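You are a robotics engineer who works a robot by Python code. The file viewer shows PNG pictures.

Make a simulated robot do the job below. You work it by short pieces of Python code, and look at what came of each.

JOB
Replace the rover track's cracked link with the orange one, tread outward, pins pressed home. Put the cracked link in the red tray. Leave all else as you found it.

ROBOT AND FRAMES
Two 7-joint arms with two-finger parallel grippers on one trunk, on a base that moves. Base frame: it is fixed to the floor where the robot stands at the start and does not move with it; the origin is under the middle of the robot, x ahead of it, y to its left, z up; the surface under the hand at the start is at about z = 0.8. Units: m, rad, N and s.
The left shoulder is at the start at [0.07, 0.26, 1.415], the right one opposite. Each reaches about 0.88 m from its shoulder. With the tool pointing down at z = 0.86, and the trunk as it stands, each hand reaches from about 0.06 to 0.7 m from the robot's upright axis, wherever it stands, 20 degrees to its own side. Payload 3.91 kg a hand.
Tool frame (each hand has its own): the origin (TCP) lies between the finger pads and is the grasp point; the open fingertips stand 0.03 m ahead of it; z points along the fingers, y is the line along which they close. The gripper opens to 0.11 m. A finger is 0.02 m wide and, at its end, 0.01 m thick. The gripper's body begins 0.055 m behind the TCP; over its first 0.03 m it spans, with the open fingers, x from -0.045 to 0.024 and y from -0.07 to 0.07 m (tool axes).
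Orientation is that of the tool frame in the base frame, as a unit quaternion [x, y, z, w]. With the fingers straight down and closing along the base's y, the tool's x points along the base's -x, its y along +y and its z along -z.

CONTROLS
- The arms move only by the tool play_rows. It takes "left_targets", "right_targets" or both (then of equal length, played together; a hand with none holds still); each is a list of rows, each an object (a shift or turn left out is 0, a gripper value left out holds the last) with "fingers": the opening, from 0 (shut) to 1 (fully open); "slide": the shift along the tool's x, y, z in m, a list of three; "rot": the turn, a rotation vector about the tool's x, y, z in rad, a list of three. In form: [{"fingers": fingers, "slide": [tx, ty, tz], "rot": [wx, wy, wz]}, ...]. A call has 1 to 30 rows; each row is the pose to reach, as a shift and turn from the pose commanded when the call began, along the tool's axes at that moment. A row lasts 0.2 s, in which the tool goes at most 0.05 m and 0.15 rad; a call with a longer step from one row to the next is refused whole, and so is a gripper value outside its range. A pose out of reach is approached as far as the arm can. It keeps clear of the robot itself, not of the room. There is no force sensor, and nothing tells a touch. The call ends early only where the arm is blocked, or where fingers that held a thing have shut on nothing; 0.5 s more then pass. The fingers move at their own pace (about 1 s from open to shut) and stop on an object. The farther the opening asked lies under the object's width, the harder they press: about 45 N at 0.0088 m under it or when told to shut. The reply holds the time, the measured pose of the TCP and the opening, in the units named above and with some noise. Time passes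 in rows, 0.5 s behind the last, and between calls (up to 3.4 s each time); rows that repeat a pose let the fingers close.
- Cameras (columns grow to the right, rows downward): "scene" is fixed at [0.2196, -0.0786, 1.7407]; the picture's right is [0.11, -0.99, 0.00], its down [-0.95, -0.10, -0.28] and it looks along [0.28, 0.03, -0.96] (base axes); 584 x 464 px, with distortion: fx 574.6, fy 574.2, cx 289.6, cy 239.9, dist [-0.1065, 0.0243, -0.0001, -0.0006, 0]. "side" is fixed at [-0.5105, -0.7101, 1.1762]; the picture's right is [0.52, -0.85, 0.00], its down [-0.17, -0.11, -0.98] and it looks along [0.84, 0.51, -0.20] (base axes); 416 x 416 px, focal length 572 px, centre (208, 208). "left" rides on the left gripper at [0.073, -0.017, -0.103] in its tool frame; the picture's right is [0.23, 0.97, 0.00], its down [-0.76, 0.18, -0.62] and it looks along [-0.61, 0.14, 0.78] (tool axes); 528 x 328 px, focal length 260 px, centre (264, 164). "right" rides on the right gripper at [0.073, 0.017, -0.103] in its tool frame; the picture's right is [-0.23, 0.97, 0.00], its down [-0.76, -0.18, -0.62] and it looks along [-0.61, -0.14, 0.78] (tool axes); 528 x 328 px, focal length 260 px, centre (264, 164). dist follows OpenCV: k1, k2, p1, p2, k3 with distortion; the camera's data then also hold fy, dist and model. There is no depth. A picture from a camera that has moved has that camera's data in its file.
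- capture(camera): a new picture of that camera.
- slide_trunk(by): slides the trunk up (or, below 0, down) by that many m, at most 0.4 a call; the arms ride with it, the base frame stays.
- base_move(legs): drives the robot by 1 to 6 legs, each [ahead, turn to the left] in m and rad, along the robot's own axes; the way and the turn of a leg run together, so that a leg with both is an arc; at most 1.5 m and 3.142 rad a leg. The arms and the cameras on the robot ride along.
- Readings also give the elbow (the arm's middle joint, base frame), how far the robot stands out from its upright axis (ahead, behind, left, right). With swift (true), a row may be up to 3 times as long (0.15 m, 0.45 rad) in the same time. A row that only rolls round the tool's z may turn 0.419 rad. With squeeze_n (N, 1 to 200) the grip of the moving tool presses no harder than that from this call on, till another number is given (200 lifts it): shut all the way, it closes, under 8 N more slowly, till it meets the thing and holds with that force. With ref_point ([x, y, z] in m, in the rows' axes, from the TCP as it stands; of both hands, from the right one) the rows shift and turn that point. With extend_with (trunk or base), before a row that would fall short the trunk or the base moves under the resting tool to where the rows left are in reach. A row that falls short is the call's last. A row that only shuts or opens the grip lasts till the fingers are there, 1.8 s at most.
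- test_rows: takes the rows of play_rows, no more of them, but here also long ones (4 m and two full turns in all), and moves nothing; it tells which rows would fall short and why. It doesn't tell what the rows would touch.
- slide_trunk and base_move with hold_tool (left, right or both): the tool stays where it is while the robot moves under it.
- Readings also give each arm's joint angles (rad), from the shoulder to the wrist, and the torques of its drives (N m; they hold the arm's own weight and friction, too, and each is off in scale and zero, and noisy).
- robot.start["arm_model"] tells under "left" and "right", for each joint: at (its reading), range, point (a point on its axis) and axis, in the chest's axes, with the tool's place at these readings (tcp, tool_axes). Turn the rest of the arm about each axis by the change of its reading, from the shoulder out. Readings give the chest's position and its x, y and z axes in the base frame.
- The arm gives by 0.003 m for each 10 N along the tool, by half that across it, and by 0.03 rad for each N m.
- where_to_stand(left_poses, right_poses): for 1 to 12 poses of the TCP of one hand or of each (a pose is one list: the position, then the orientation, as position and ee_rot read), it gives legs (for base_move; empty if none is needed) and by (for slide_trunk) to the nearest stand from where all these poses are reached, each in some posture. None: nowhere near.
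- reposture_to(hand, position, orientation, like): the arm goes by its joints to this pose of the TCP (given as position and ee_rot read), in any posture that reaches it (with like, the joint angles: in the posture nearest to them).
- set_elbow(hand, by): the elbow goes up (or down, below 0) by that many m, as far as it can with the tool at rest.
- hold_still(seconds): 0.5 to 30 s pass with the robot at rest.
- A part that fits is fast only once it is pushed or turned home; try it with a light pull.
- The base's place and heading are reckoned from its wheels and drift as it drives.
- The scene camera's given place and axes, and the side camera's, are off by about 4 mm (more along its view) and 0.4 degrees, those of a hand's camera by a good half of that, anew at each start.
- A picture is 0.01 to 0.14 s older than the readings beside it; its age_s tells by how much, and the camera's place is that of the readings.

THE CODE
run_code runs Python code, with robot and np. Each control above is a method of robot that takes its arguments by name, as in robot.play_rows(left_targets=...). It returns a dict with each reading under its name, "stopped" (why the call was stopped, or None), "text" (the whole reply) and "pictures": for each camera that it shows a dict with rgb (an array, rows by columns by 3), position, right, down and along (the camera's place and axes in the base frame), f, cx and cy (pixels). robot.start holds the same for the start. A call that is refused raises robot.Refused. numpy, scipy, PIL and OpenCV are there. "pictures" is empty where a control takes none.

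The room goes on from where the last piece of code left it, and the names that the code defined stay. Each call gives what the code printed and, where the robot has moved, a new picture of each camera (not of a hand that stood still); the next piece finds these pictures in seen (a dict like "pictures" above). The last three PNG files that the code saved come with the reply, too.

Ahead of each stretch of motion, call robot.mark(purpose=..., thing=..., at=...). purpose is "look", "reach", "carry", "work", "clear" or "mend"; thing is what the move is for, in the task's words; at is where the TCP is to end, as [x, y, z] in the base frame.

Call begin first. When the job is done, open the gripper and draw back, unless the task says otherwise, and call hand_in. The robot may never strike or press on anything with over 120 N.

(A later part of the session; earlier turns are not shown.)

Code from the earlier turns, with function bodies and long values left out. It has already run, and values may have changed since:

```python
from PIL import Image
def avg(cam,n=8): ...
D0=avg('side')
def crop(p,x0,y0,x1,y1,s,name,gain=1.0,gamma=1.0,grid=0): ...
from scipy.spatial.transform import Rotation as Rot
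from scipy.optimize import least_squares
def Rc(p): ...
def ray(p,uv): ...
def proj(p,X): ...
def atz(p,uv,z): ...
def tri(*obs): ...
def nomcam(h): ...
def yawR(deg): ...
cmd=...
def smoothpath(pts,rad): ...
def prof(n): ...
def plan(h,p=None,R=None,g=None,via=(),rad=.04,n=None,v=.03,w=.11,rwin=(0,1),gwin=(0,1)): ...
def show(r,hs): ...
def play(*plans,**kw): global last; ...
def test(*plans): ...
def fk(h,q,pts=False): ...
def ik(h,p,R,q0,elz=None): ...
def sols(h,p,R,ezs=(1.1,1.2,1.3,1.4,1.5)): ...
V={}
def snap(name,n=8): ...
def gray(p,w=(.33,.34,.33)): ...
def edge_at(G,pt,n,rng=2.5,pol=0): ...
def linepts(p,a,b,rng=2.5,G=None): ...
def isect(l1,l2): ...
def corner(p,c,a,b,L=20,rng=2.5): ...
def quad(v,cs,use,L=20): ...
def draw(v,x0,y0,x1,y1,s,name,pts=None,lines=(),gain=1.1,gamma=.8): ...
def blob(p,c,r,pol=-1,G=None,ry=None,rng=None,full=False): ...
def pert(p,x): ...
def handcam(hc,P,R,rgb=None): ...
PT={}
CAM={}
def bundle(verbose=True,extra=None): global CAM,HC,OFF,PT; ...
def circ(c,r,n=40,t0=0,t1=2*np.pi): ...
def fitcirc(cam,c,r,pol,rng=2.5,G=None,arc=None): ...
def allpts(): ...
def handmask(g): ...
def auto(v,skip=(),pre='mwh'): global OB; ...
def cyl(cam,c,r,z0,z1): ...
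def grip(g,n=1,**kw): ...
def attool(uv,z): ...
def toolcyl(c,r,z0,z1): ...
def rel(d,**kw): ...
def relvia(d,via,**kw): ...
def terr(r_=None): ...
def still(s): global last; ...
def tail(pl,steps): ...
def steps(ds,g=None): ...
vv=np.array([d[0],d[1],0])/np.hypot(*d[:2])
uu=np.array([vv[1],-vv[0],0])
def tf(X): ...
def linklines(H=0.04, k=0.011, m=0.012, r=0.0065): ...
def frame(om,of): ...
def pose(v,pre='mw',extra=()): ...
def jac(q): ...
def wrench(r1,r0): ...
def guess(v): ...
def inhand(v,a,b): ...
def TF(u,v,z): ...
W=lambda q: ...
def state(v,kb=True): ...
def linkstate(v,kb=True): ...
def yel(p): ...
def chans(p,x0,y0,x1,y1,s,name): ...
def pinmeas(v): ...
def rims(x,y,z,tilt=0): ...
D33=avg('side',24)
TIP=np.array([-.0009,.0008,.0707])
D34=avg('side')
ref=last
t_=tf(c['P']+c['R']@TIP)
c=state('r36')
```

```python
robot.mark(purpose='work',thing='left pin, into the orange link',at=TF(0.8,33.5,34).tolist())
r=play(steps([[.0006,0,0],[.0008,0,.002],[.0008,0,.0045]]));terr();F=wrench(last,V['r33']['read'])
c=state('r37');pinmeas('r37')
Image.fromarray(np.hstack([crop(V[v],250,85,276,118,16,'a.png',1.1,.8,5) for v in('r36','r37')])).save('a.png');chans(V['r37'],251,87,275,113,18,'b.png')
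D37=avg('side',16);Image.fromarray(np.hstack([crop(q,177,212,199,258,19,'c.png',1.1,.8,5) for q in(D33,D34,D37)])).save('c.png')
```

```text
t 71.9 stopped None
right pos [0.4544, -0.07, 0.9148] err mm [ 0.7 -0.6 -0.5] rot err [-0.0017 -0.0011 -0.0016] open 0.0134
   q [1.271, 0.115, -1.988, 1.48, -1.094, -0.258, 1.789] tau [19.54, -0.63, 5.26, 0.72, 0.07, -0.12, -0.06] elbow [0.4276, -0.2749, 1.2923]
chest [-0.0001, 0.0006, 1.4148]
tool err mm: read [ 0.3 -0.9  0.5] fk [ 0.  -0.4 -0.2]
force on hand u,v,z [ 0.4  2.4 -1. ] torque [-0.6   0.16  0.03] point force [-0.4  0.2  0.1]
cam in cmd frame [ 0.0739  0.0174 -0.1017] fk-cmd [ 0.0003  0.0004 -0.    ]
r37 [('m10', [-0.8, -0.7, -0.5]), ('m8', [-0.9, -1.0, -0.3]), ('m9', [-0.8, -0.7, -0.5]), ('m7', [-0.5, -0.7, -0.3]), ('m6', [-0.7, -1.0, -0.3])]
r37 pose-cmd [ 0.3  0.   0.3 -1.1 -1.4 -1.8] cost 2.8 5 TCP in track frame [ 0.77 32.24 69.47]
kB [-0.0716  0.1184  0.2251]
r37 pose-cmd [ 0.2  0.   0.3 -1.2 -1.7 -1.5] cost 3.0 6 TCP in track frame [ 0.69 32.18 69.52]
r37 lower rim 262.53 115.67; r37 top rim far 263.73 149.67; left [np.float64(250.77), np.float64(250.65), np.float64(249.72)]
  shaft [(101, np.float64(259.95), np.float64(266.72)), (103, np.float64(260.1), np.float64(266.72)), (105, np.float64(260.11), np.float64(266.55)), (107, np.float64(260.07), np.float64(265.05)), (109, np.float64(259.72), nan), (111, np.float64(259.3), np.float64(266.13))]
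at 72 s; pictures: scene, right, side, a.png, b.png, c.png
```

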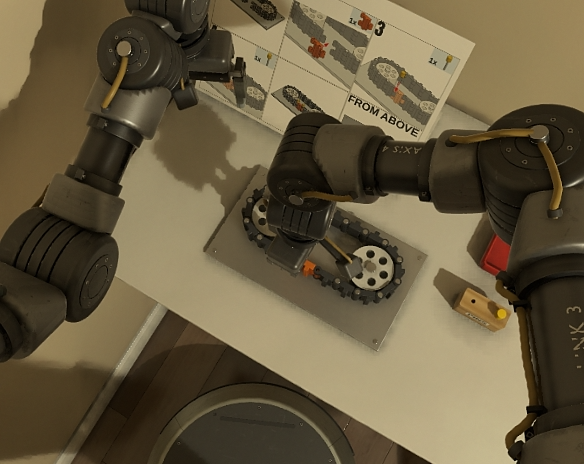

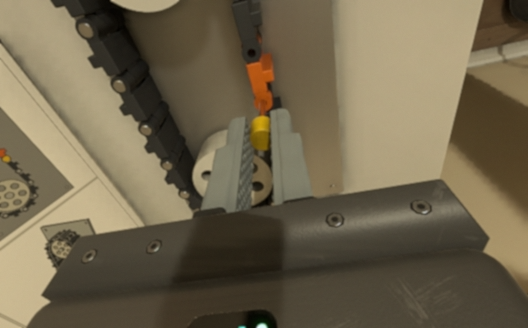

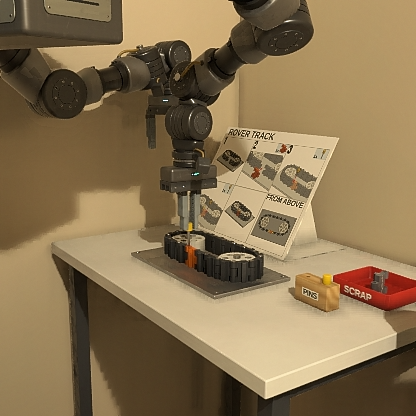

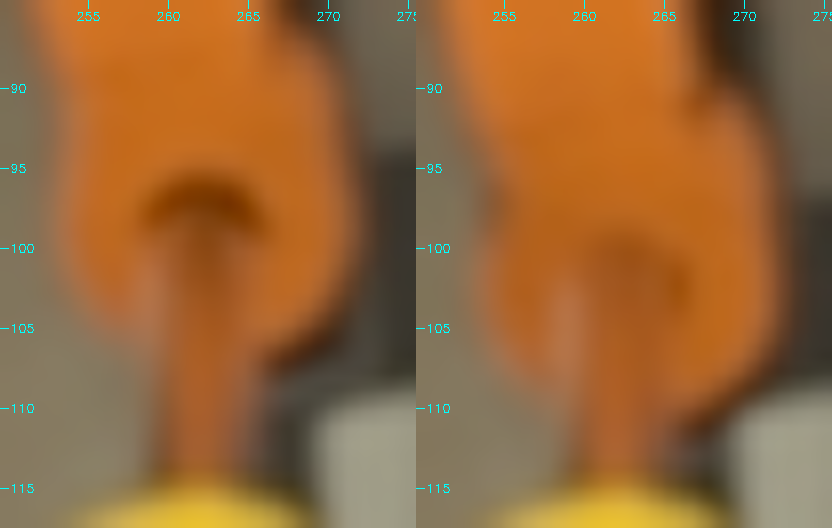

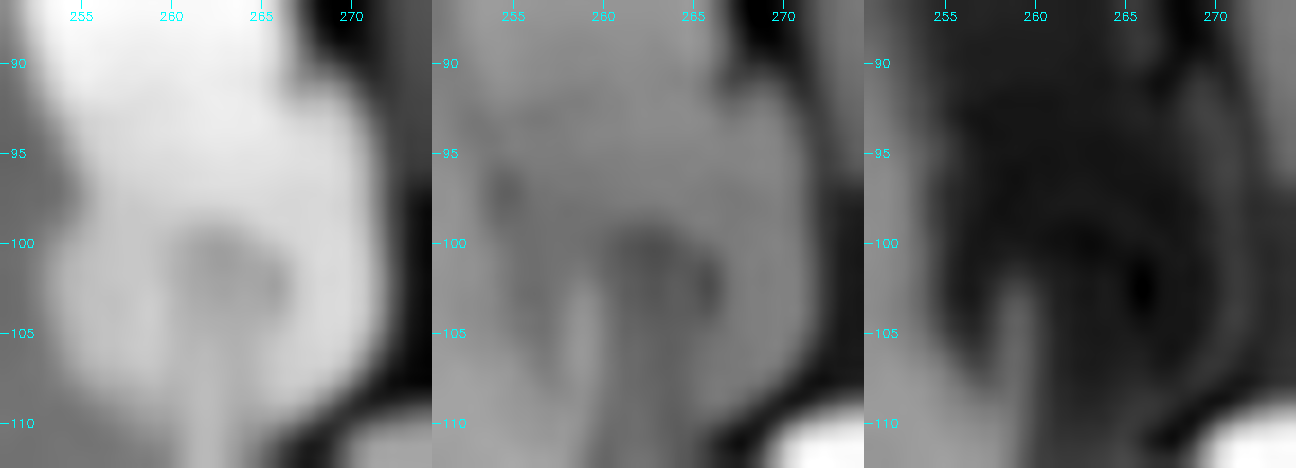

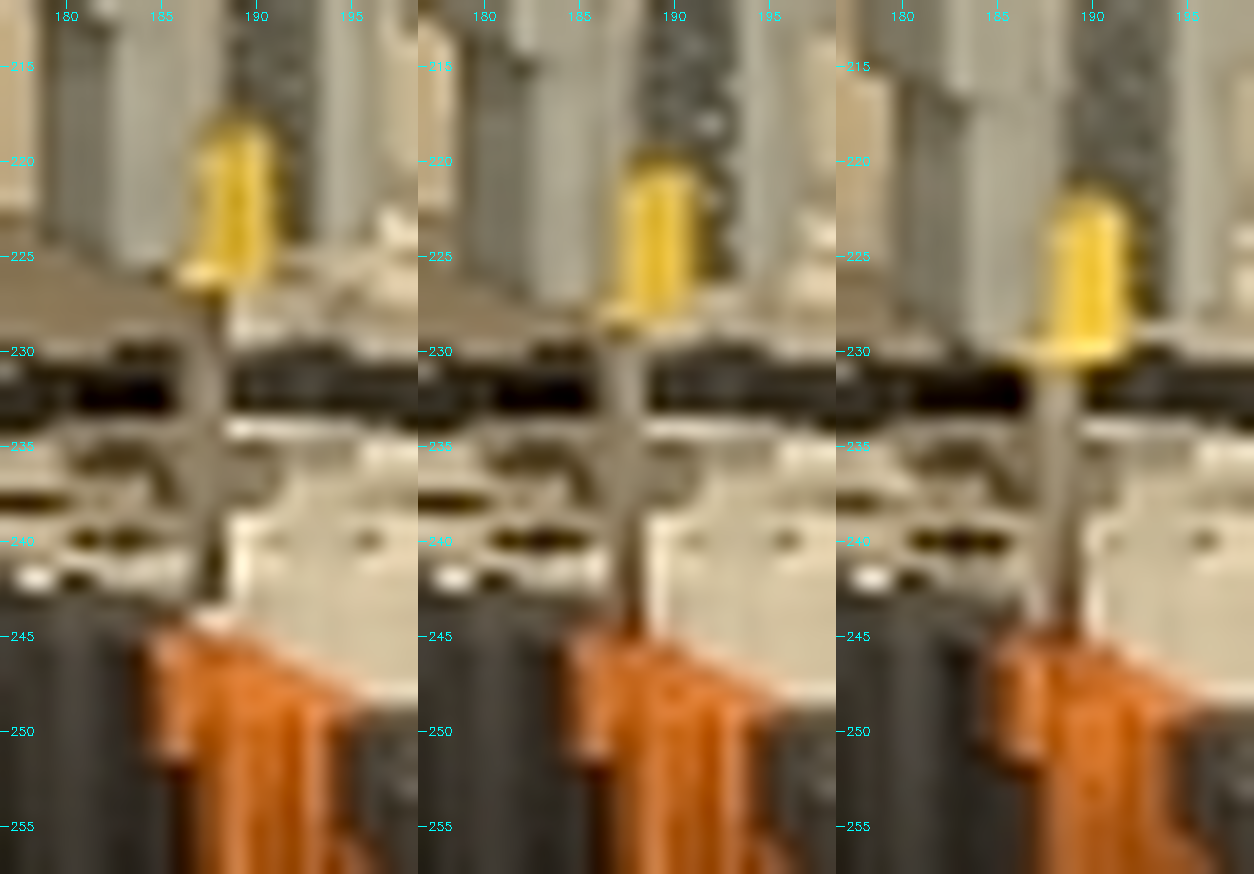

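```python
def linkfit(v,show=None):
    c=CAM[v];a=V[v]['rgb'].astype(float);G=a[...,0]-a[...,2]*1.3
    S=[((.0045,y),(1,0)) for y in np.arange(.009,.028,.0015)]+[((x,.0073),(0,-1)) for x in(-.003,-.001,.001,.003)]
    S+=[((.0065*np.cos(t),.036+.0065*np.sin(t)),(np.cos(t),np.sin(t))) for t in np.radians([-20,-10,0,10,20,30,40,50,130,140,150,160,170])]
    S+=[((x,.021),(0,1)) for x in(-.007,-.008,-.009)]+[((-.01,y),(-1,0)) for y in(.017,.018,.0195)]
    P=np.array([s[0] for s in S]);N=np.array([s[1] for s in S]);q=np.array([0.,0,0,0])
    def px(q,P):
        R=np.array([[np.cos(q[2]),-np.sin(q[2])],[np.sin(q[2]),np.cos(q[2])]]);w=(P-[0,.036])@R.T+[q[0],.036+q[1]];return proj(c,PT['kB']+w[:,:1]*uu+w[:,1:]*vv)
    for it in range(3):
        U=px(q,P);T=px(q,P+1e-4*np.stack([-N[:,1],N[:,0]],1))-U;n=np.stack([T[:,1],-T[:,0]],1);n/=np.linalg.norm(n,axis=1)[:,None];n*=np.sign(((px(q,P+1e-4*N)-U)*n).sum(1))[:,None]
        E=[edge_at(G,u,k,3 if it==0 else 1.8,-1) for u,k in zip(U,n)];ok=np.array([e[0] is not None and e[1]>6 for e in E]);M=U+n*np.array([e[0] or 0 for e in E])[:,None]
        s=least_squares(lambda q:np.r_[(((px(q,P)-M)*n).sum(1)+q[3])[ok],q[3]*.5],q,loss='soft_l1',f_scale=.2,x_scale=[.001,.001,.03,1]);q=s.x
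    print(v,'link A end u %.2f v %.2f; B end u %.2f; grow %.2f res %.2f n %d'%(q[0]*1e3,36+q[1]*1e3,(q[0]+.036*q[2])*1e3,q[3],np.median(np.abs(s.fun)),ok.sum()));return q
for v in('r30','r33','r34','r35','r36','r37'):linkfit(v)
Image.fromarray(np.hstack([crop(V[v],235,25,285,120,11,'a.png',1.2,.8,10) for v in('r34','r37')])).save('a.png')
```

```text
r30 link A end u -0.12 v 35.39; B end u 0.16; grow 0.75 res 0.23 n 36
r33 link A end u 0.16 v 35.63; B end u 0.40; grow 0.57 res 0.25 n 36
r34 link A end u 0.05 v 35.63; B end u 0.27; grow 0.65 res 0.25 n 36
r35 link A end u -0.61 v 36.48; B end u -0.41; grow 0.87 res 0.22 n 36
r36 link A end u 0.12 v 35.20; B end u 0.27; grow 0.60 res 0.22 n 36
r37 link A end u 0.60 v 35.17; B end u 0.89; grow 0.48 res 0.15 n 34
at 72 s; pictures: a.png
```

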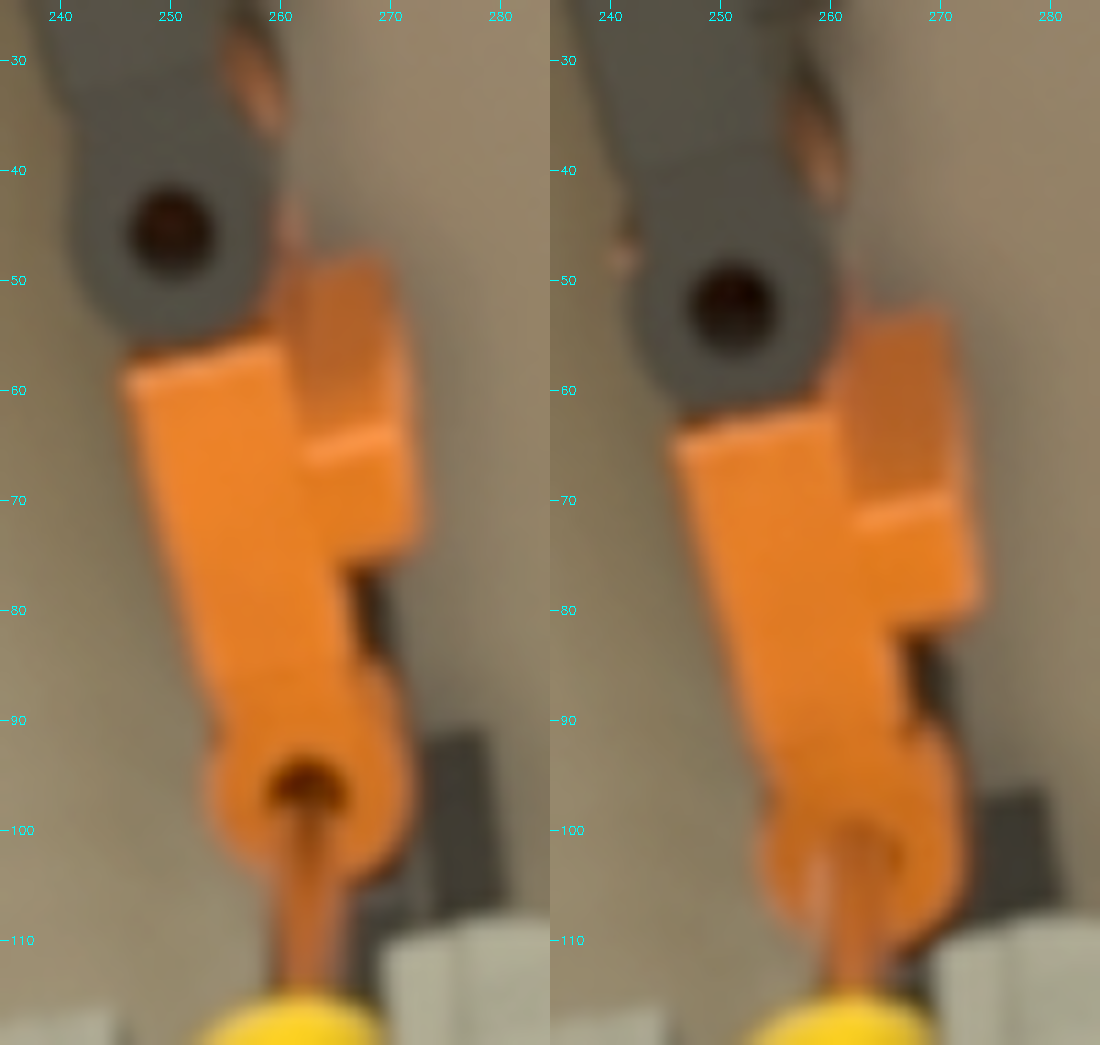

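```python
def steps(ds,rots=None):
    c=cmd['right'];rows=[dict(slide=[float(x) for x in d]) for d in ds];R=c['R']
    if rots is not None:
        for row,w in zip(rows,rots):row['rot']=[float(x) for x in w]
        R=R*Rot.from_rotvec(rots[-1])
    return dict(h='right',rows=rows,p=c['p']+c['R'].apply(ds[-1]),R=R,g=c['g'])
ref=last
r=play(steps([[-.0008,.0002,.001],[-.0017,.0005,.0025],[-.002,.0005,.0035]],[[0,.008,0],[0,.017,0],[0,.02,0]]));terr();F=wrench(last,ref)
c=state('r38');TIP=np.array([-.0027,.0003,.073]);print('tip',tf(c['P']+c['R']@TIP));linkfit('r38')
Image.fromarray(np.hstack([crop(V[v],235,25,285,120,11,'a.png',1.2,.8,10) for v in('r37','r38')])).save('a.png')
```

```text
t 72.9 stopped None
right pos [0.4542, -0.0704, 0.9119] err mm [ 0.2 -3.1  0.1] rot err [ 0.0039 -0.0008 -0.0005] open 0.0134
   q [1.267, 0.099, -1.991, 1.454, -1.105, -0.246, 1.784] tau [19.24, -1.11, 5.21, 0.31, 0.05, 0.01, -0.11] elbow [0.428, -0.2713, 1.2882]
chest [-0.0001, 0.0003, 1.4148]
tool err mm: read [ 2.7 -1.4 -0.1] fk [ 0.8 -0.8 -1. ]
force on hand u,v,z [-1.1 -2.9  2. ] torque [ 0.79 -0.28 -0.05] point force [0.3 0.1 0.5]
cam in cmd frame [ 0.0728  0.0155 -0.1015] fk-cmd [ 0.0003 -0.0007  0.0008]
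r38 [('m10', [-1.3, -3.5, -0.6]), ('m8', [-0.8, -2.5, -0.5]), ('m9', [-1.2, -3.2, -0.5]), ('m7', [-0.9, -2.5, -0.4]), ('m6', [-0.4, -2.4, -0.4])]
r38 pose-cmd [ 0.7 -1.3  1.2  4.7 -1.6 -0.9] cost 6.4 5 TCP in track frame [ 1.22 33.2  66.88]
kB [-0.0924 -0.2263  0.0864]
r38 pose-cmd [ 0.8 -1.2  1.2  4.5 -1.1 -1.8] cost 6.9 6 TCP in track frame [ 1.24 33.33 66.94]
tip [ 0.88 34.9  -6.09]
r38 link A end u 0.90 v 35.30; B end u 0.91; grow 0.42 res 0.16 n 33
at 73 s; pictures: scene, side, a.png
```

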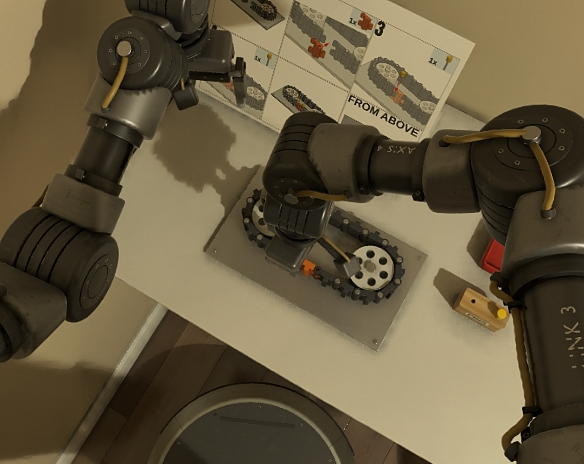

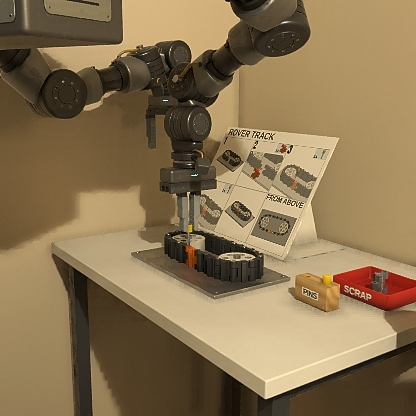

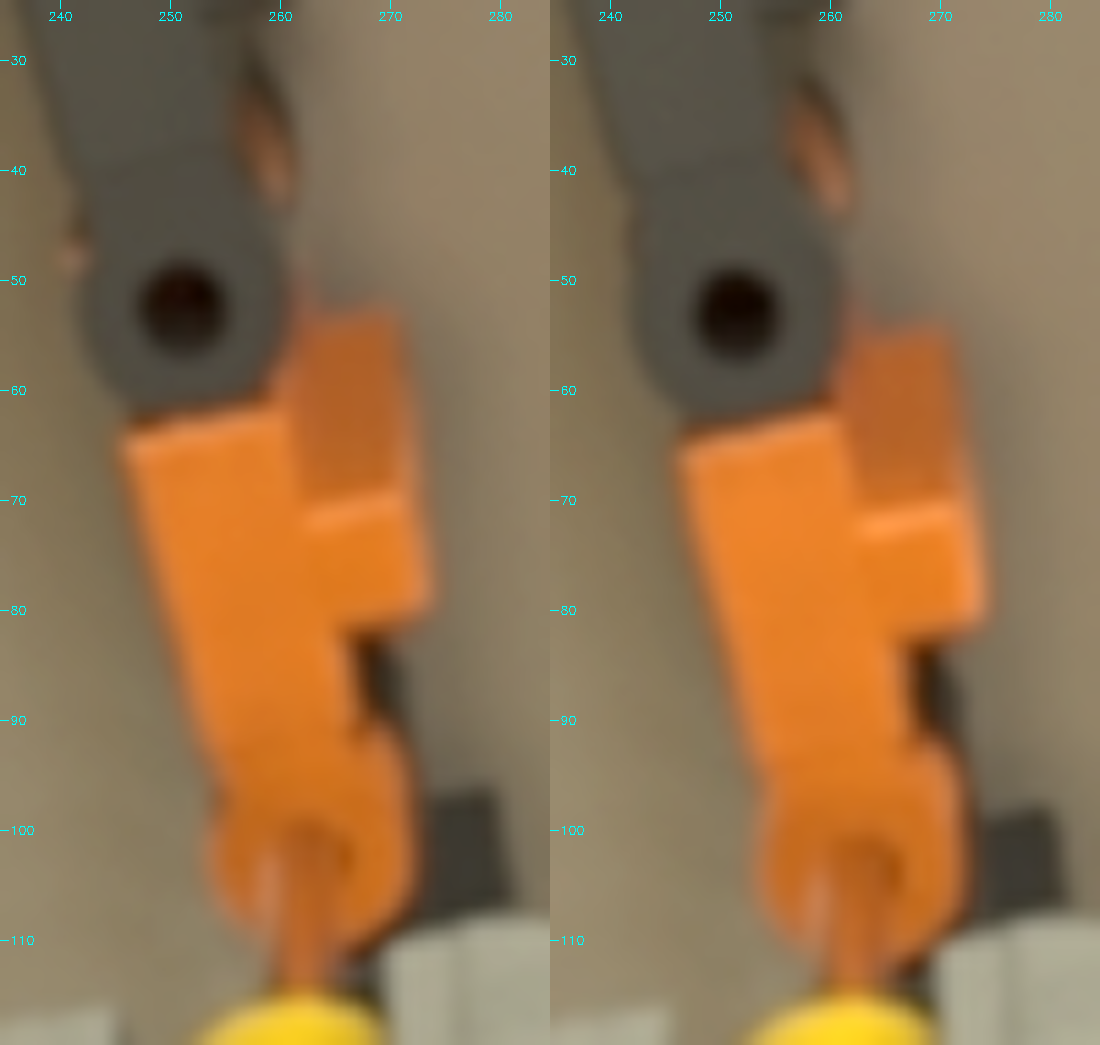

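```python
def tsteps(ds):
    R=cmd['right']['R'];return steps([R.inv().apply((d[0]*uu+d[1]*vv+np.array([0,0,d[2]]))*1e-3) for d in ds])
def pinstate(v,fit=True):
    c=state(v);t=tf(c['P']+c['R']@TIP);print('TIP',t)
    if fit:linkfit(v)
    return t
r=play(tsteps([(-.5,.5,-1),(-.8,.8,-2.5)]));terr();F=wrench(last,ref)
t_=pinstate('r39')
Image.fromarray(np.hstack([crop(V[v],235,25,285,120,11,'a.png',1.2,.8,10) for v in('r38','r39')])).save('a.png')
```

```text
t 73.6 stopped None
right pos [0.4541, -0.0666, 0.9111] err mm [ 0.5 -0.3  1.8] rot err [ 0.0022 -0.0019 -0.0005] open 0.0134
   q [1.262, 0.094, -1.991, 1.447, -1.103, -0.248, 1.782] tau [19.06, -1.0, 5.32, -0.06, 0.08, 0.02, -0.11] elbow [0.4261, -0.2679, 1.286]
chest [-0.0001, 0.0005, 1.4148]
tool err mm: read [ 0.1 -0.5 -1.8] fk [ 0.  -0.2 -1.5]
force on hand u,v,z [-2.  -4.1  3.1] torque [ 1.06 -0.48 -0.04] point force [ 0.1 -0.1  0.9]
cam in cmd frame [ 0.0727  0.016  -0.1022] fk-cmd [0.     0.0004 0.0013]
r39 [('m10', [-0.8, 1.0, -0.6]), ('m8', [-0.5, 0.6, -0.5]), ('m9', [-0.6, 0.8, -0.5]), ('m7', [-0.2, 0.6, -0.3]), ('m6', [-0.1, 0.3, -0.4])]
r39 pose-cmd [ 0.  -0.4  1.5  3.1 -2.  -2.1] cost 1.9 5 TCP in track frame [-0.58 34.6  64.73]
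kB [ 0.3056 -0.0304  0.1717]
r39 pose-cmd [ 0.2 -0.4  1.3  3.6 -2.  -1.6] cost 2.5 6 TCP in track frame [-0.4  34.59 64.54]
TIP [-0.67 36.13 -8.49]
r39 link A end u -0.06 v 35.75; B end u 0.41; grow 0.74 res 0.23 n 36
at 74 s; pictures: scene, side, a.png
```

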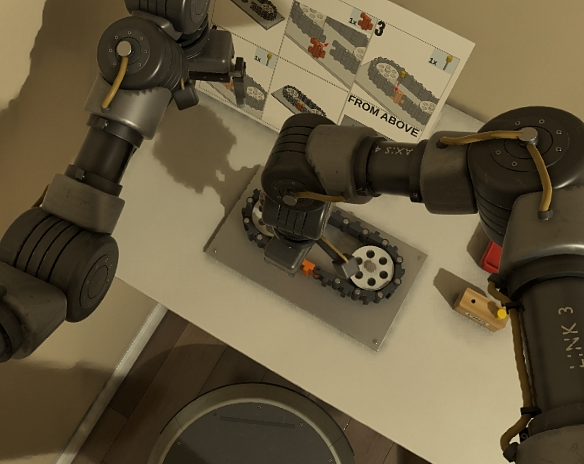

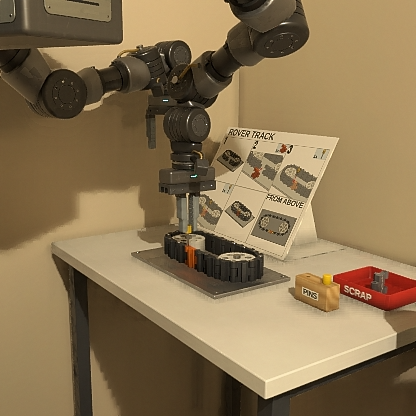

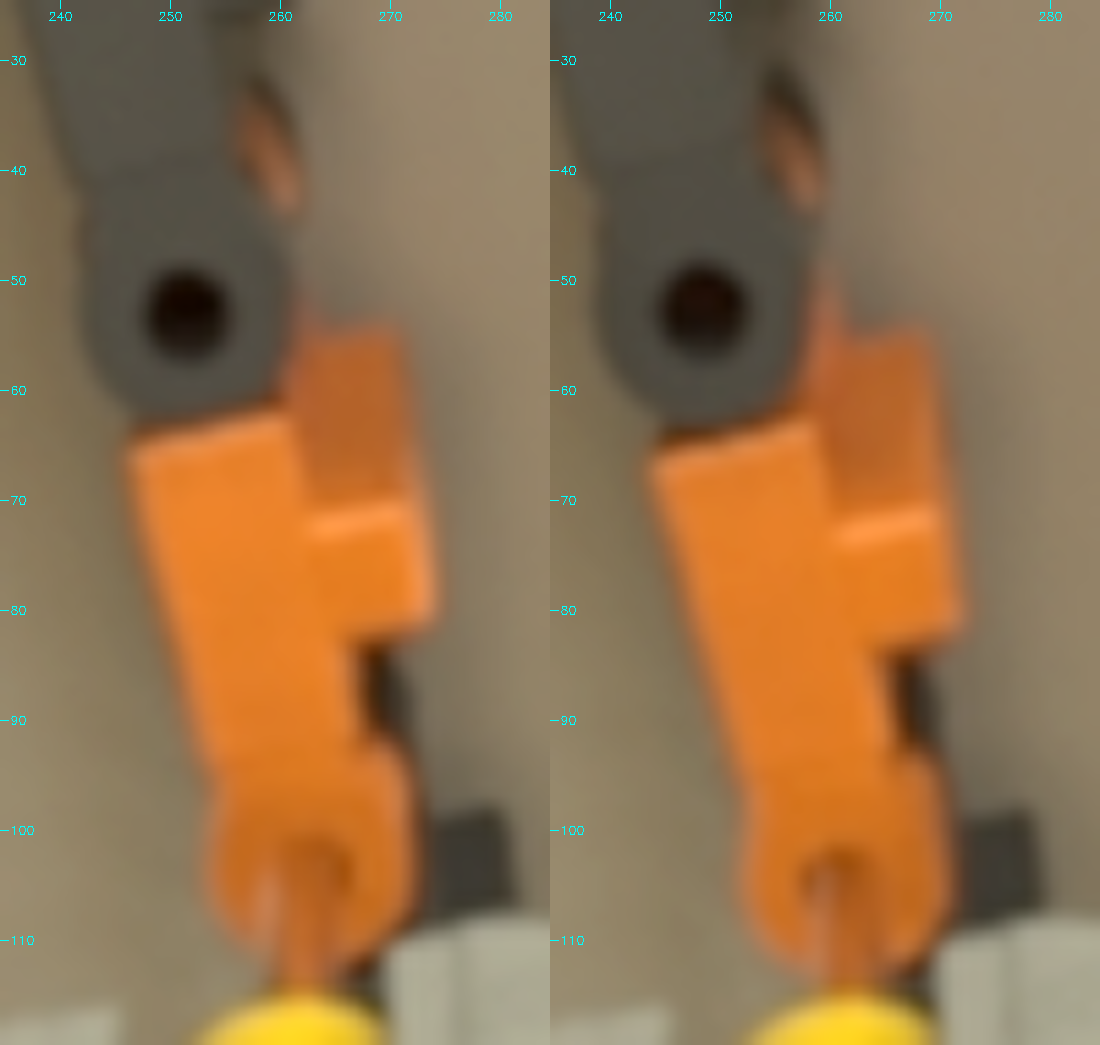

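```python
r=play(tsteps([(.3,-.1,-1.5),(.3,-.1,-4),(.3,-.1,-6.5)]));terr();F=wrench(last,ref)
t_=pinstate('r40')
Image.fromarray(np.hstack([crop(V[v],235,25,285,120,11,'a.png',1.2,.8,10) for v in('r39','r40')])).save('a.png')
```

```text
t 74.7 stopped None
right pos [0.4539, -0.0675, 0.9026] err mm [ 0.  -1.  -0.2] rot err [ 0.0062  0.003  -0.0033] open 0.0134
   q [1.248, 0.091, -1.997, 1.419, -1.091, -0.244, 1.761] tau [19.17, -1.25, 5.04, 0.32, 0.16, -0.27, -0.13] elbow [0.4265, -0.2643, 1.2807]
chest [-0.0007, 0.0005, 1.4148]
tool err mm: read [ 0.9 -0.4  0.2] fk [ 0.9 -1.1  0. ]
force on hand u,v,z [-0.6 -2.8  2.8] torque [ 0.61  0.04 -0.08] point force [-0.5 -0.5  1.8]
cam in cmd frame [ 0.0731  0.016  -0.1024] fk-cmd [-0.     -0.0008 -0.0002]
r40 [('m10', [1.4, -0.4, -0.7]), ('m8', [0.8, -0.5, -0.5]), ('m9', [1.0, -0.4, -0.6]), ('m7', [0.6, -0.6, -0.2]), ('m6', [0.5, -0.7, -0.5])]
r40 pose-cmd [ 0.2 -1.2  0.5  6.   2.7 -2.8] cost 1.1 5 TCP in track frame [ 0.24 33.8  57.24]
kB [ 0.035  -0.0264  0.1778]
r40 pose-cmd [ 0.3 -1.2  0.5  6.1  2.8 -2.9] cost 1.1 6 TCP in track frame [ 0.27 33.81 57.22]
TIP [ -0.39  35.37 -15.81]
r40 link A end u 0.43 v 35.33; B end u 1.46; grow -0.35 res 0.16 n 29
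at 75 s; pictures: scene, right, side, a.png
```

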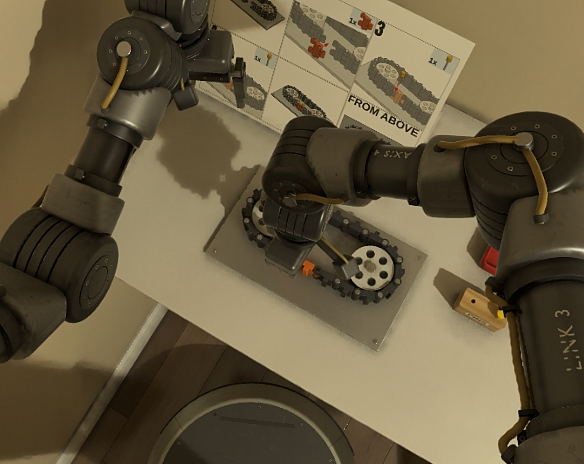

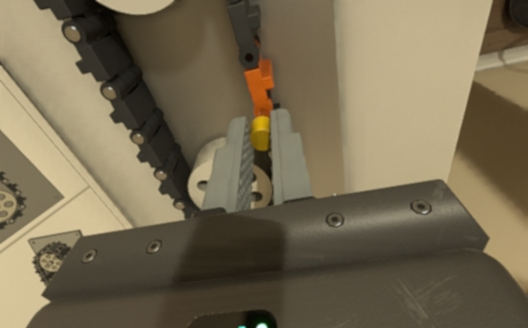

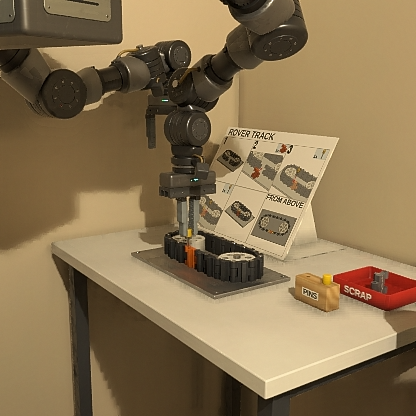

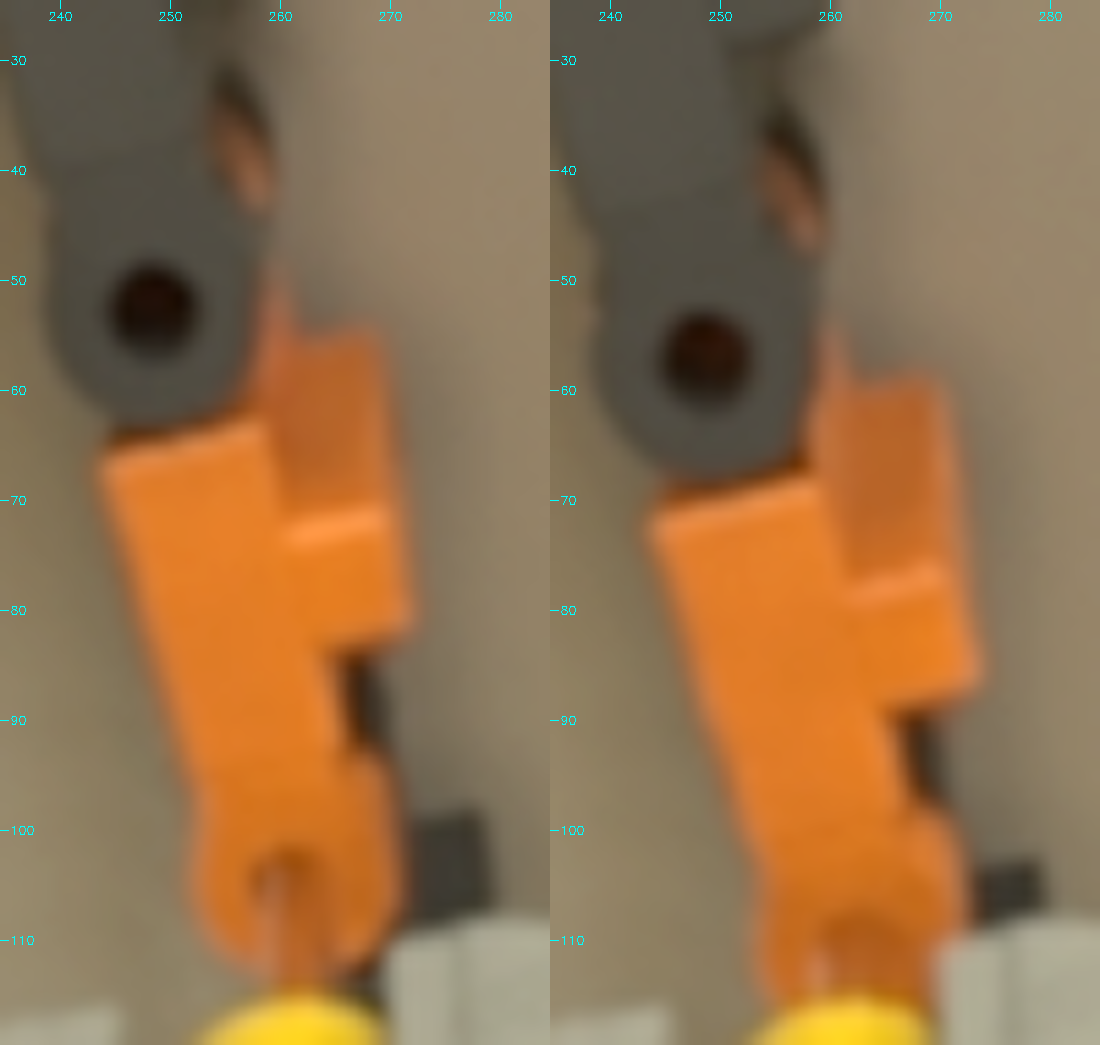

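```python
r=play(tsteps([(0,.2,-3),(0,.3,-8),(0,.3,-12),(0,.3,-15),(0,.3,-18)]));terr();F=wrench(last,ref)
t_=pinstate('r41',False);pinmeas('r41')
crop(V['r41'],215,35,300,160,8,'a.png',1.2,.8,10)
D41=avg('side');Image.fromarray(np.hstack([crop(q,175,225,205,270,19,'c.png',1.1,.8,5) for q in(D0,D41)])).save('c.png')
```

```text
t 76.0 stopped None
right pos [0.4549, -0.0665, 0.8869] err mm [ 0.9 -0.3  2.1] rot err [-0.0027  0.0021 -0.0016] open 0.0134
   q [1.218, 0.075, -2.009, 1.367, -1.07, -0.248, 1.73] tau [18.51, -1.71, 5.25, -0.34, 0.91, -0.39, -0.13] elbow [0.4246, -0.2612, 1.2741]
chest [-0.0011, -0.0001, 1.4159]
tool err mm: read [-0.1 -0.9 -2.1] fk [ 0.3  0.2 -2.1]
force on hand u,v,z [-2.2 -6.2  7.6] torque [ 0.75 -0.23 -0.07] point force [-1.  -3.1  5.8]
cam in cmd frame [ 0.0735  0.0144 -0.1047] fk-cmd [-0.0013 -0.0003  0.003 ]
r41 [('m10', [1.0, 2.0, -0.8]), ('m8', [0.5, 0.9, -0.6]), ('m9', [0.7, 1.4, -0.6]), ('m7', [0.2, 0.5, -0.4])]
r41 pose-cmd [ 0.1 -0.9  2.5 -2.6  1.9 -1.9] cost 1.8 4 TCP in track frame [ 0.04 34.29 41.23]
kB [-0.1554  0.1107  0.3212]
r41 pose-cmd [-0.  -1.   2.6 -2.7  1.7 -1.7] cost 2.0 5 TCP in track frame [-0.07 34.24 41.31]
TIP [ -0.4   35.25 -31.73]
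r41 lower rim 262.28 115.82; r41 top rim far 262.05 150.07; left [np.float64(251.18), np.float64(250.77), np.float64(249.7)]
  shaft [(101, np.float64(260.39), np.float64(266.31)), (103, np.float64(258.23), np.float64(266.42)), (105, np.float64(259.6), np.float64(266.64)), (107, np.float64(258.5), np.float64(266.25)), (109, np.float64(258.13), nan), (111, np.float64(258.85), np.float64(266.57))]
at 76 s; pictures: scene, right, side, a.png, c.png
```

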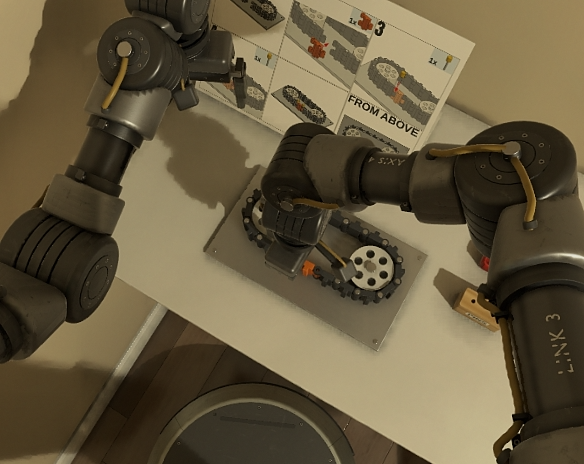

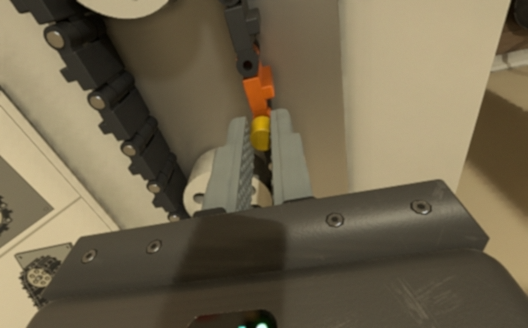

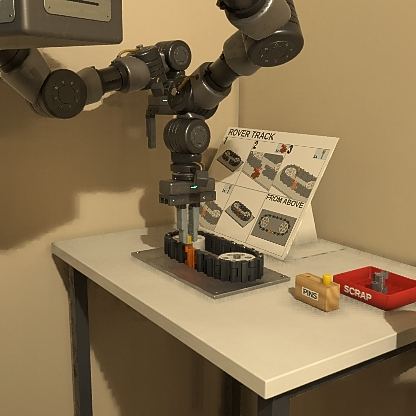

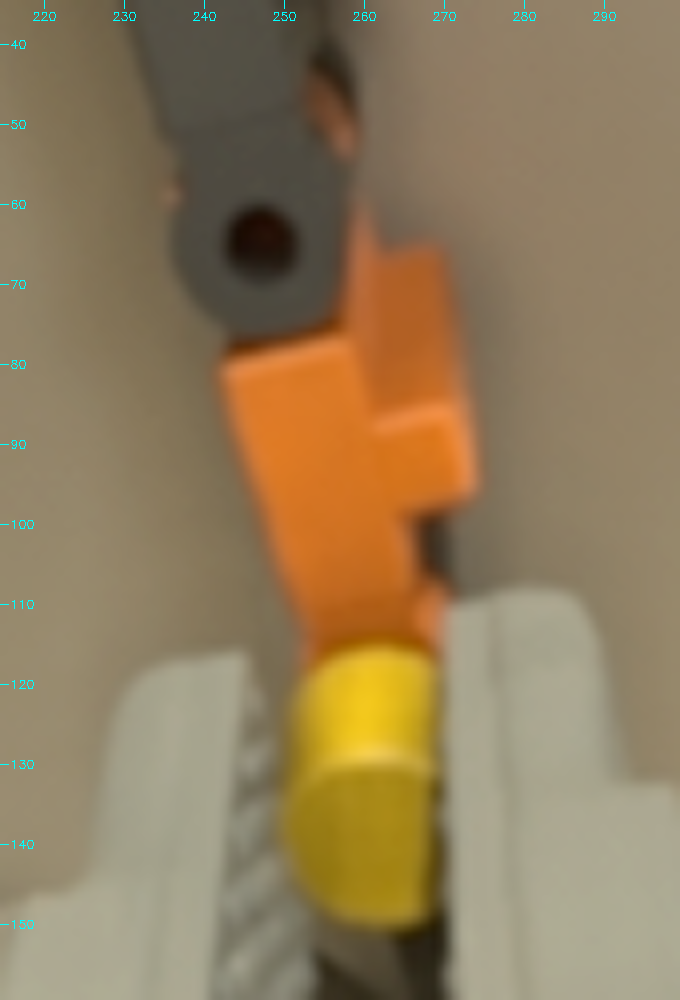

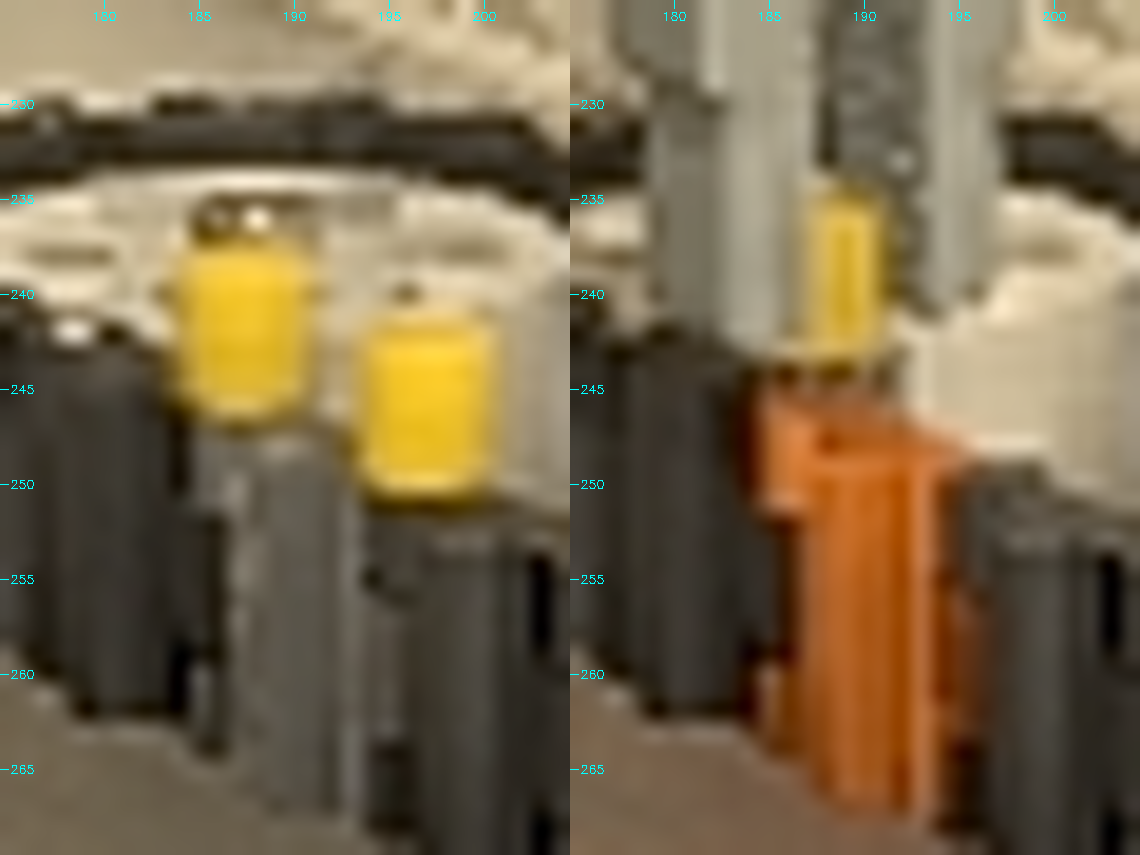

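```python
r=play(tsteps([(0,-.5,-2),(0,-.8,-5),(0,-.8,-8),(0,-.8,-11),(0,-.8,-12.5)]));terr();F=wrench(last,ref)
t_=pinstate('r42',False);pinmeas('r42')
crop(V['r42'],215,35,300,160,8,'a.png',1.2,.8,10)
D42=avg('side');Image.fromarray(np.hstack([crop(q,175,225,205,270,19,'c.png',1.1,.8,5) for q in(D0,D42)])).save('c.png')
```

```text
t 77.2 stopped None
right pos [0.4534, -0.0673, 0.8812] err mm [-0.3 -0.3  8.9] rot err [-0.0067 -0.0029 -0.0004] open 0.0134
   q [1.218, 0.061, -2.039, 1.346, -1.047, -0.239, 1.731] tau [11.62, -2.13, 2.42, -0.39, 1.16, -0.26, -0.07] elbow [0.4229, -0.2563, 1.2714]
chest [-0.0024, -0.0001, 1.4155]
tool err mm: read [ 0.6  0.1 -8.9] fk [-0.5 -1.1 -8.1]
force on hand u,v,z [ 0.4 -7.7 23.5] torque [ 1.11  0.16 -0.01] point force [ 0.2 -3.6 21.5]
cam in cmd frame [ 0.0714  0.0175 -0.111 ] fk-cmd [-0.0011  0.0001  0.0086]
r42 [('m10', [0.3, -0.8, -0.7]), ('m8', [-0.1, -0.9, -0.6]), ('m9', [0.1, -0.9, -0.5]), ('m7', [-0.0, -0.8, -0.5])]
r42 pose-cmd [-0.2 -0.   9.5 -6.9 -3.  -0.1] cost 0.7 4 TCP in track frame [-0.66 34.16 35.67]
kB [ 0.0136 -0.2915  0.3382]
r42 pose-cmd [-0.1  0.   9.5 -7.  -2.4 -1. ] cost 1.3 5 TCP in track frame [-0.58 34.3  35.68]
TIP [ -0.51  35.14 -37.36]
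r42 lower rim 262.71 115.92; r42 top rim far 262.76 150.07; left [np.float64(250.78), np.float64(250.55), np.float64(249.7)]
  shaft [(101, np.float64(260.46), np.float64(263.88)), (103, np.float64(260.45), np.float64(264.13)), (105, np.float64(260.04), np.float64(264.7)), (107, np.float64(260.49), np.float64(266.42)), (109, np.float64(260.44), np.float64(266.59)), (111, np.float64(259.48), np.float64(266.47))]
at 77 s; pictures: scene, right, side, a.png, c.png
```

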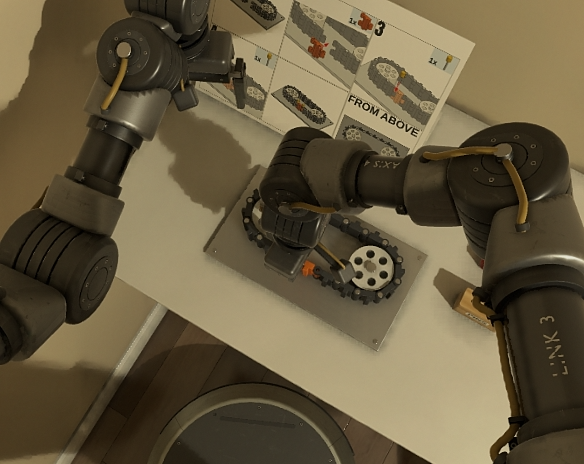

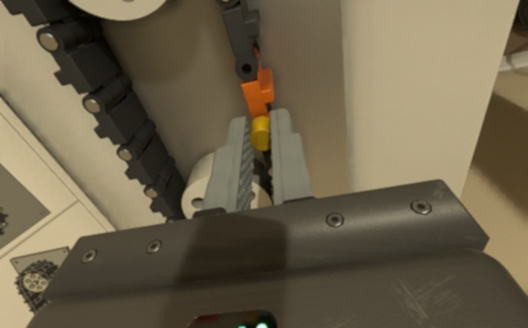

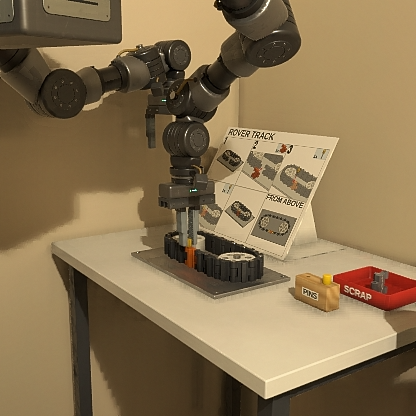

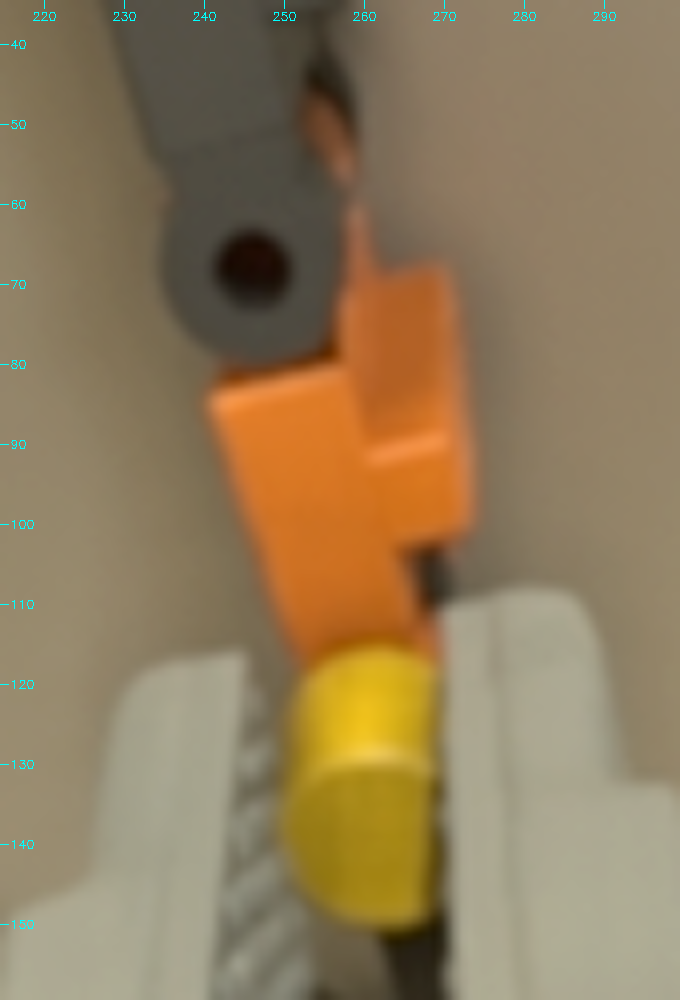

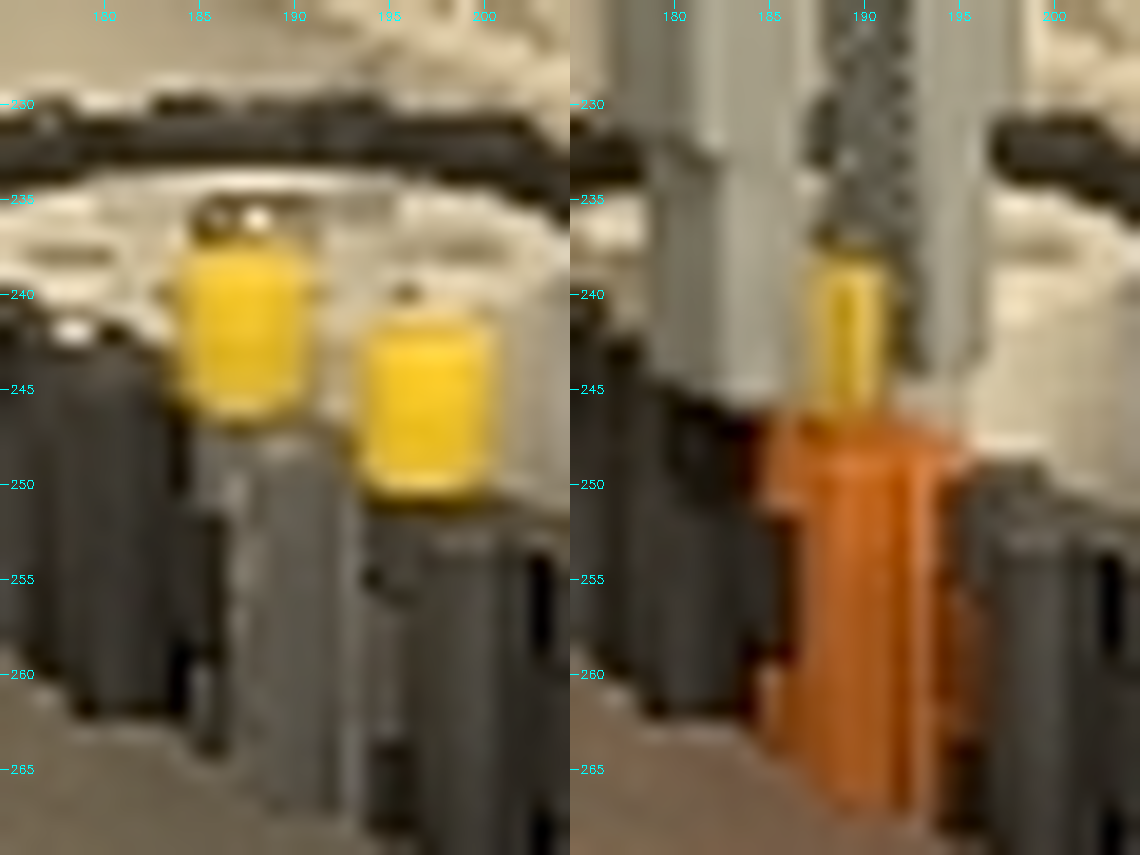

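```python
r=play(tsteps([(0,-.2,-2),(0,-.4,-4)]));terr();F=wrench(last,ref)
t_=pinstate('r43',False);pinmeas('r43')
print('cmd',tf(cmd['right']['p']))
dz=38.2-tf(cmd['right']['p'])[2]
r=play(tsteps([(0,0,dz*f) for f in(.3,.6,.8,.93,1)]));terr();F=wrench(last,ref)
t_=pinstate('r44',False);pinmeas('r44')
Image.fromarray(np.hstack([crop(V[v],225,35,290,160,8,'a.png',1.2,.8,10) for v in('r43','r44')])).save('a.png')
```

```text
t 77.9 stopped None
right pos [0.4539, -0.0649, 0.8799] err mm [ 0.4  2.4 11.6] rot err [-0.0011 -0.0041 -0.0015] open 0.0135
   q [1.213, 0.061, -2.039, 1.34, -1.04, -0.243, 1.723] tau [9.55, -1.0, 0.68, -0.54, 0.87, -0.19, -0.05] elbow [0.4197, -0.256, 1.2676]
chest [-0.0039, -0.0005, 1.4146]
tool err mm: read [ -2.1   0.6 -11.7] fk [-1.6 -1.3 -9.9]
force on hand u,v,z [ 0.5 -5.3 28.2] torque [0.77 0.15 0.  ] point force [ 0.2 -2.4 26.8]
cam in cmd frame [ 0.073   0.0174 -0.1134] fk-cmd [-0.0019  0.0006  0.0095]
r43 [('m10', [3.1, 2.5, -0.8]), ('m8', [1.9, 1.2, -0.5]), ('m9', [2.2, 1.6, -0.6]), ('m7', [1.3, 1.0, -0.6])]
r43 pose-cmd [ 0.2  1.1 11.9 -1.8 -3.9 -1.4] cost 2.3 4 TCP in track frame [-0.73 34.96 34.09]
kB [0.2417 0.2122 0.3327]
r43 pose-cmd [ 0.2  1.  11.8 -1.5 -4.3 -0.4] cost 2.8 5 TCP in track frame [-0.66 34.87 33.96]
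TIP [ -0.63  36.14 -39.08]
r43 lower rim 262.54 116.71; r43 top rim far 272.59 152.77; left [np.float64(250.84), np.float64(250.26), np.float64(249.72)]
  shaft [(101, nan, np.float64(265.49)), (103, nan, np.float64(266.84)), (105, np.float64(259.49), np.float64(264.3)), (107, np.float64(260.23), np.float64(266.26)), (109, np.float64(257.35), np.float64(266.36)), (111, np.float64(257.8), np.float64(266.58))]
cmd [-0.46 33.91 22.2 ]
t 79.3 stopped None
right pos [0.4546, -0.0674, 0.8828] err mm [ 1.1 -0.1 -1.5] rot err [0.0034 0.0037 0.0011] open 0.0134
   q [1.218, 0.072, -2.03, 1.361, -1.047, -0.241, 1.73] tau [22.18, 0.09, 6.0, 0.23, -0.21, -0.48, 0.02] elbow [0.4199, -0.2586, 1.2695]
chest [0.0003, -0.0004, 1.4153]
tool err mm: read [-0.4 -1.   1.5] fk [-0.   0.3  2. ]
force on hand u,v,z [-1.7  0.7 -5.1] torque [0.02 0.07 0.08] point force [-1.8  0.6 -5. ]
cam in cmd frame [ 0.0724  0.0165 -0.1003] fk-cmd [ 0.     -0.0003 -0.0017]
r44 [('m10', [-1.7, -0.4, -0.6]), ('m8', [-1.3, -0.4, -0.5]), ('m9', [-1.3, -0.3, -0.6]), ('m7', [-0.9, -0.3, -0.3])]
r44 pose-cmd [ 0.6  0.5 -1.4  3.8  3.6  0.9] cost 1.2 4 TCP in track frame [-0.14 34.64 36.82]
kB [-0.0801 -0.2962  0.3425]
r44 pose-cmd [ 0.7  0.6 -1.3  3.6  4.1 -0.1] cost 1.8 5 TCP in track frame [-0.1  34.78 36.88]
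TIP [ -0.78  36.13 -36.16]
r44 lower rim 261.44 116.99; r44 top rim far 262.85 151.7; left [np.float64(251.0), np.float64(250.42), np.float64(249.75)]
  shaft [(101, np.float64(257.56), np.float64(264.12)), (103, np.float64(260.09), np.float64(264.67)), (105, np.float64(260.58), np.float64(265.96)), (107, np.float64(260.21), np.float64(266.45)), (109, np.float64(257.69), np.float64(266.52)), (111, np.float64(256.48), nan)]
at 79 s; pictures: scene, side, a.png
```

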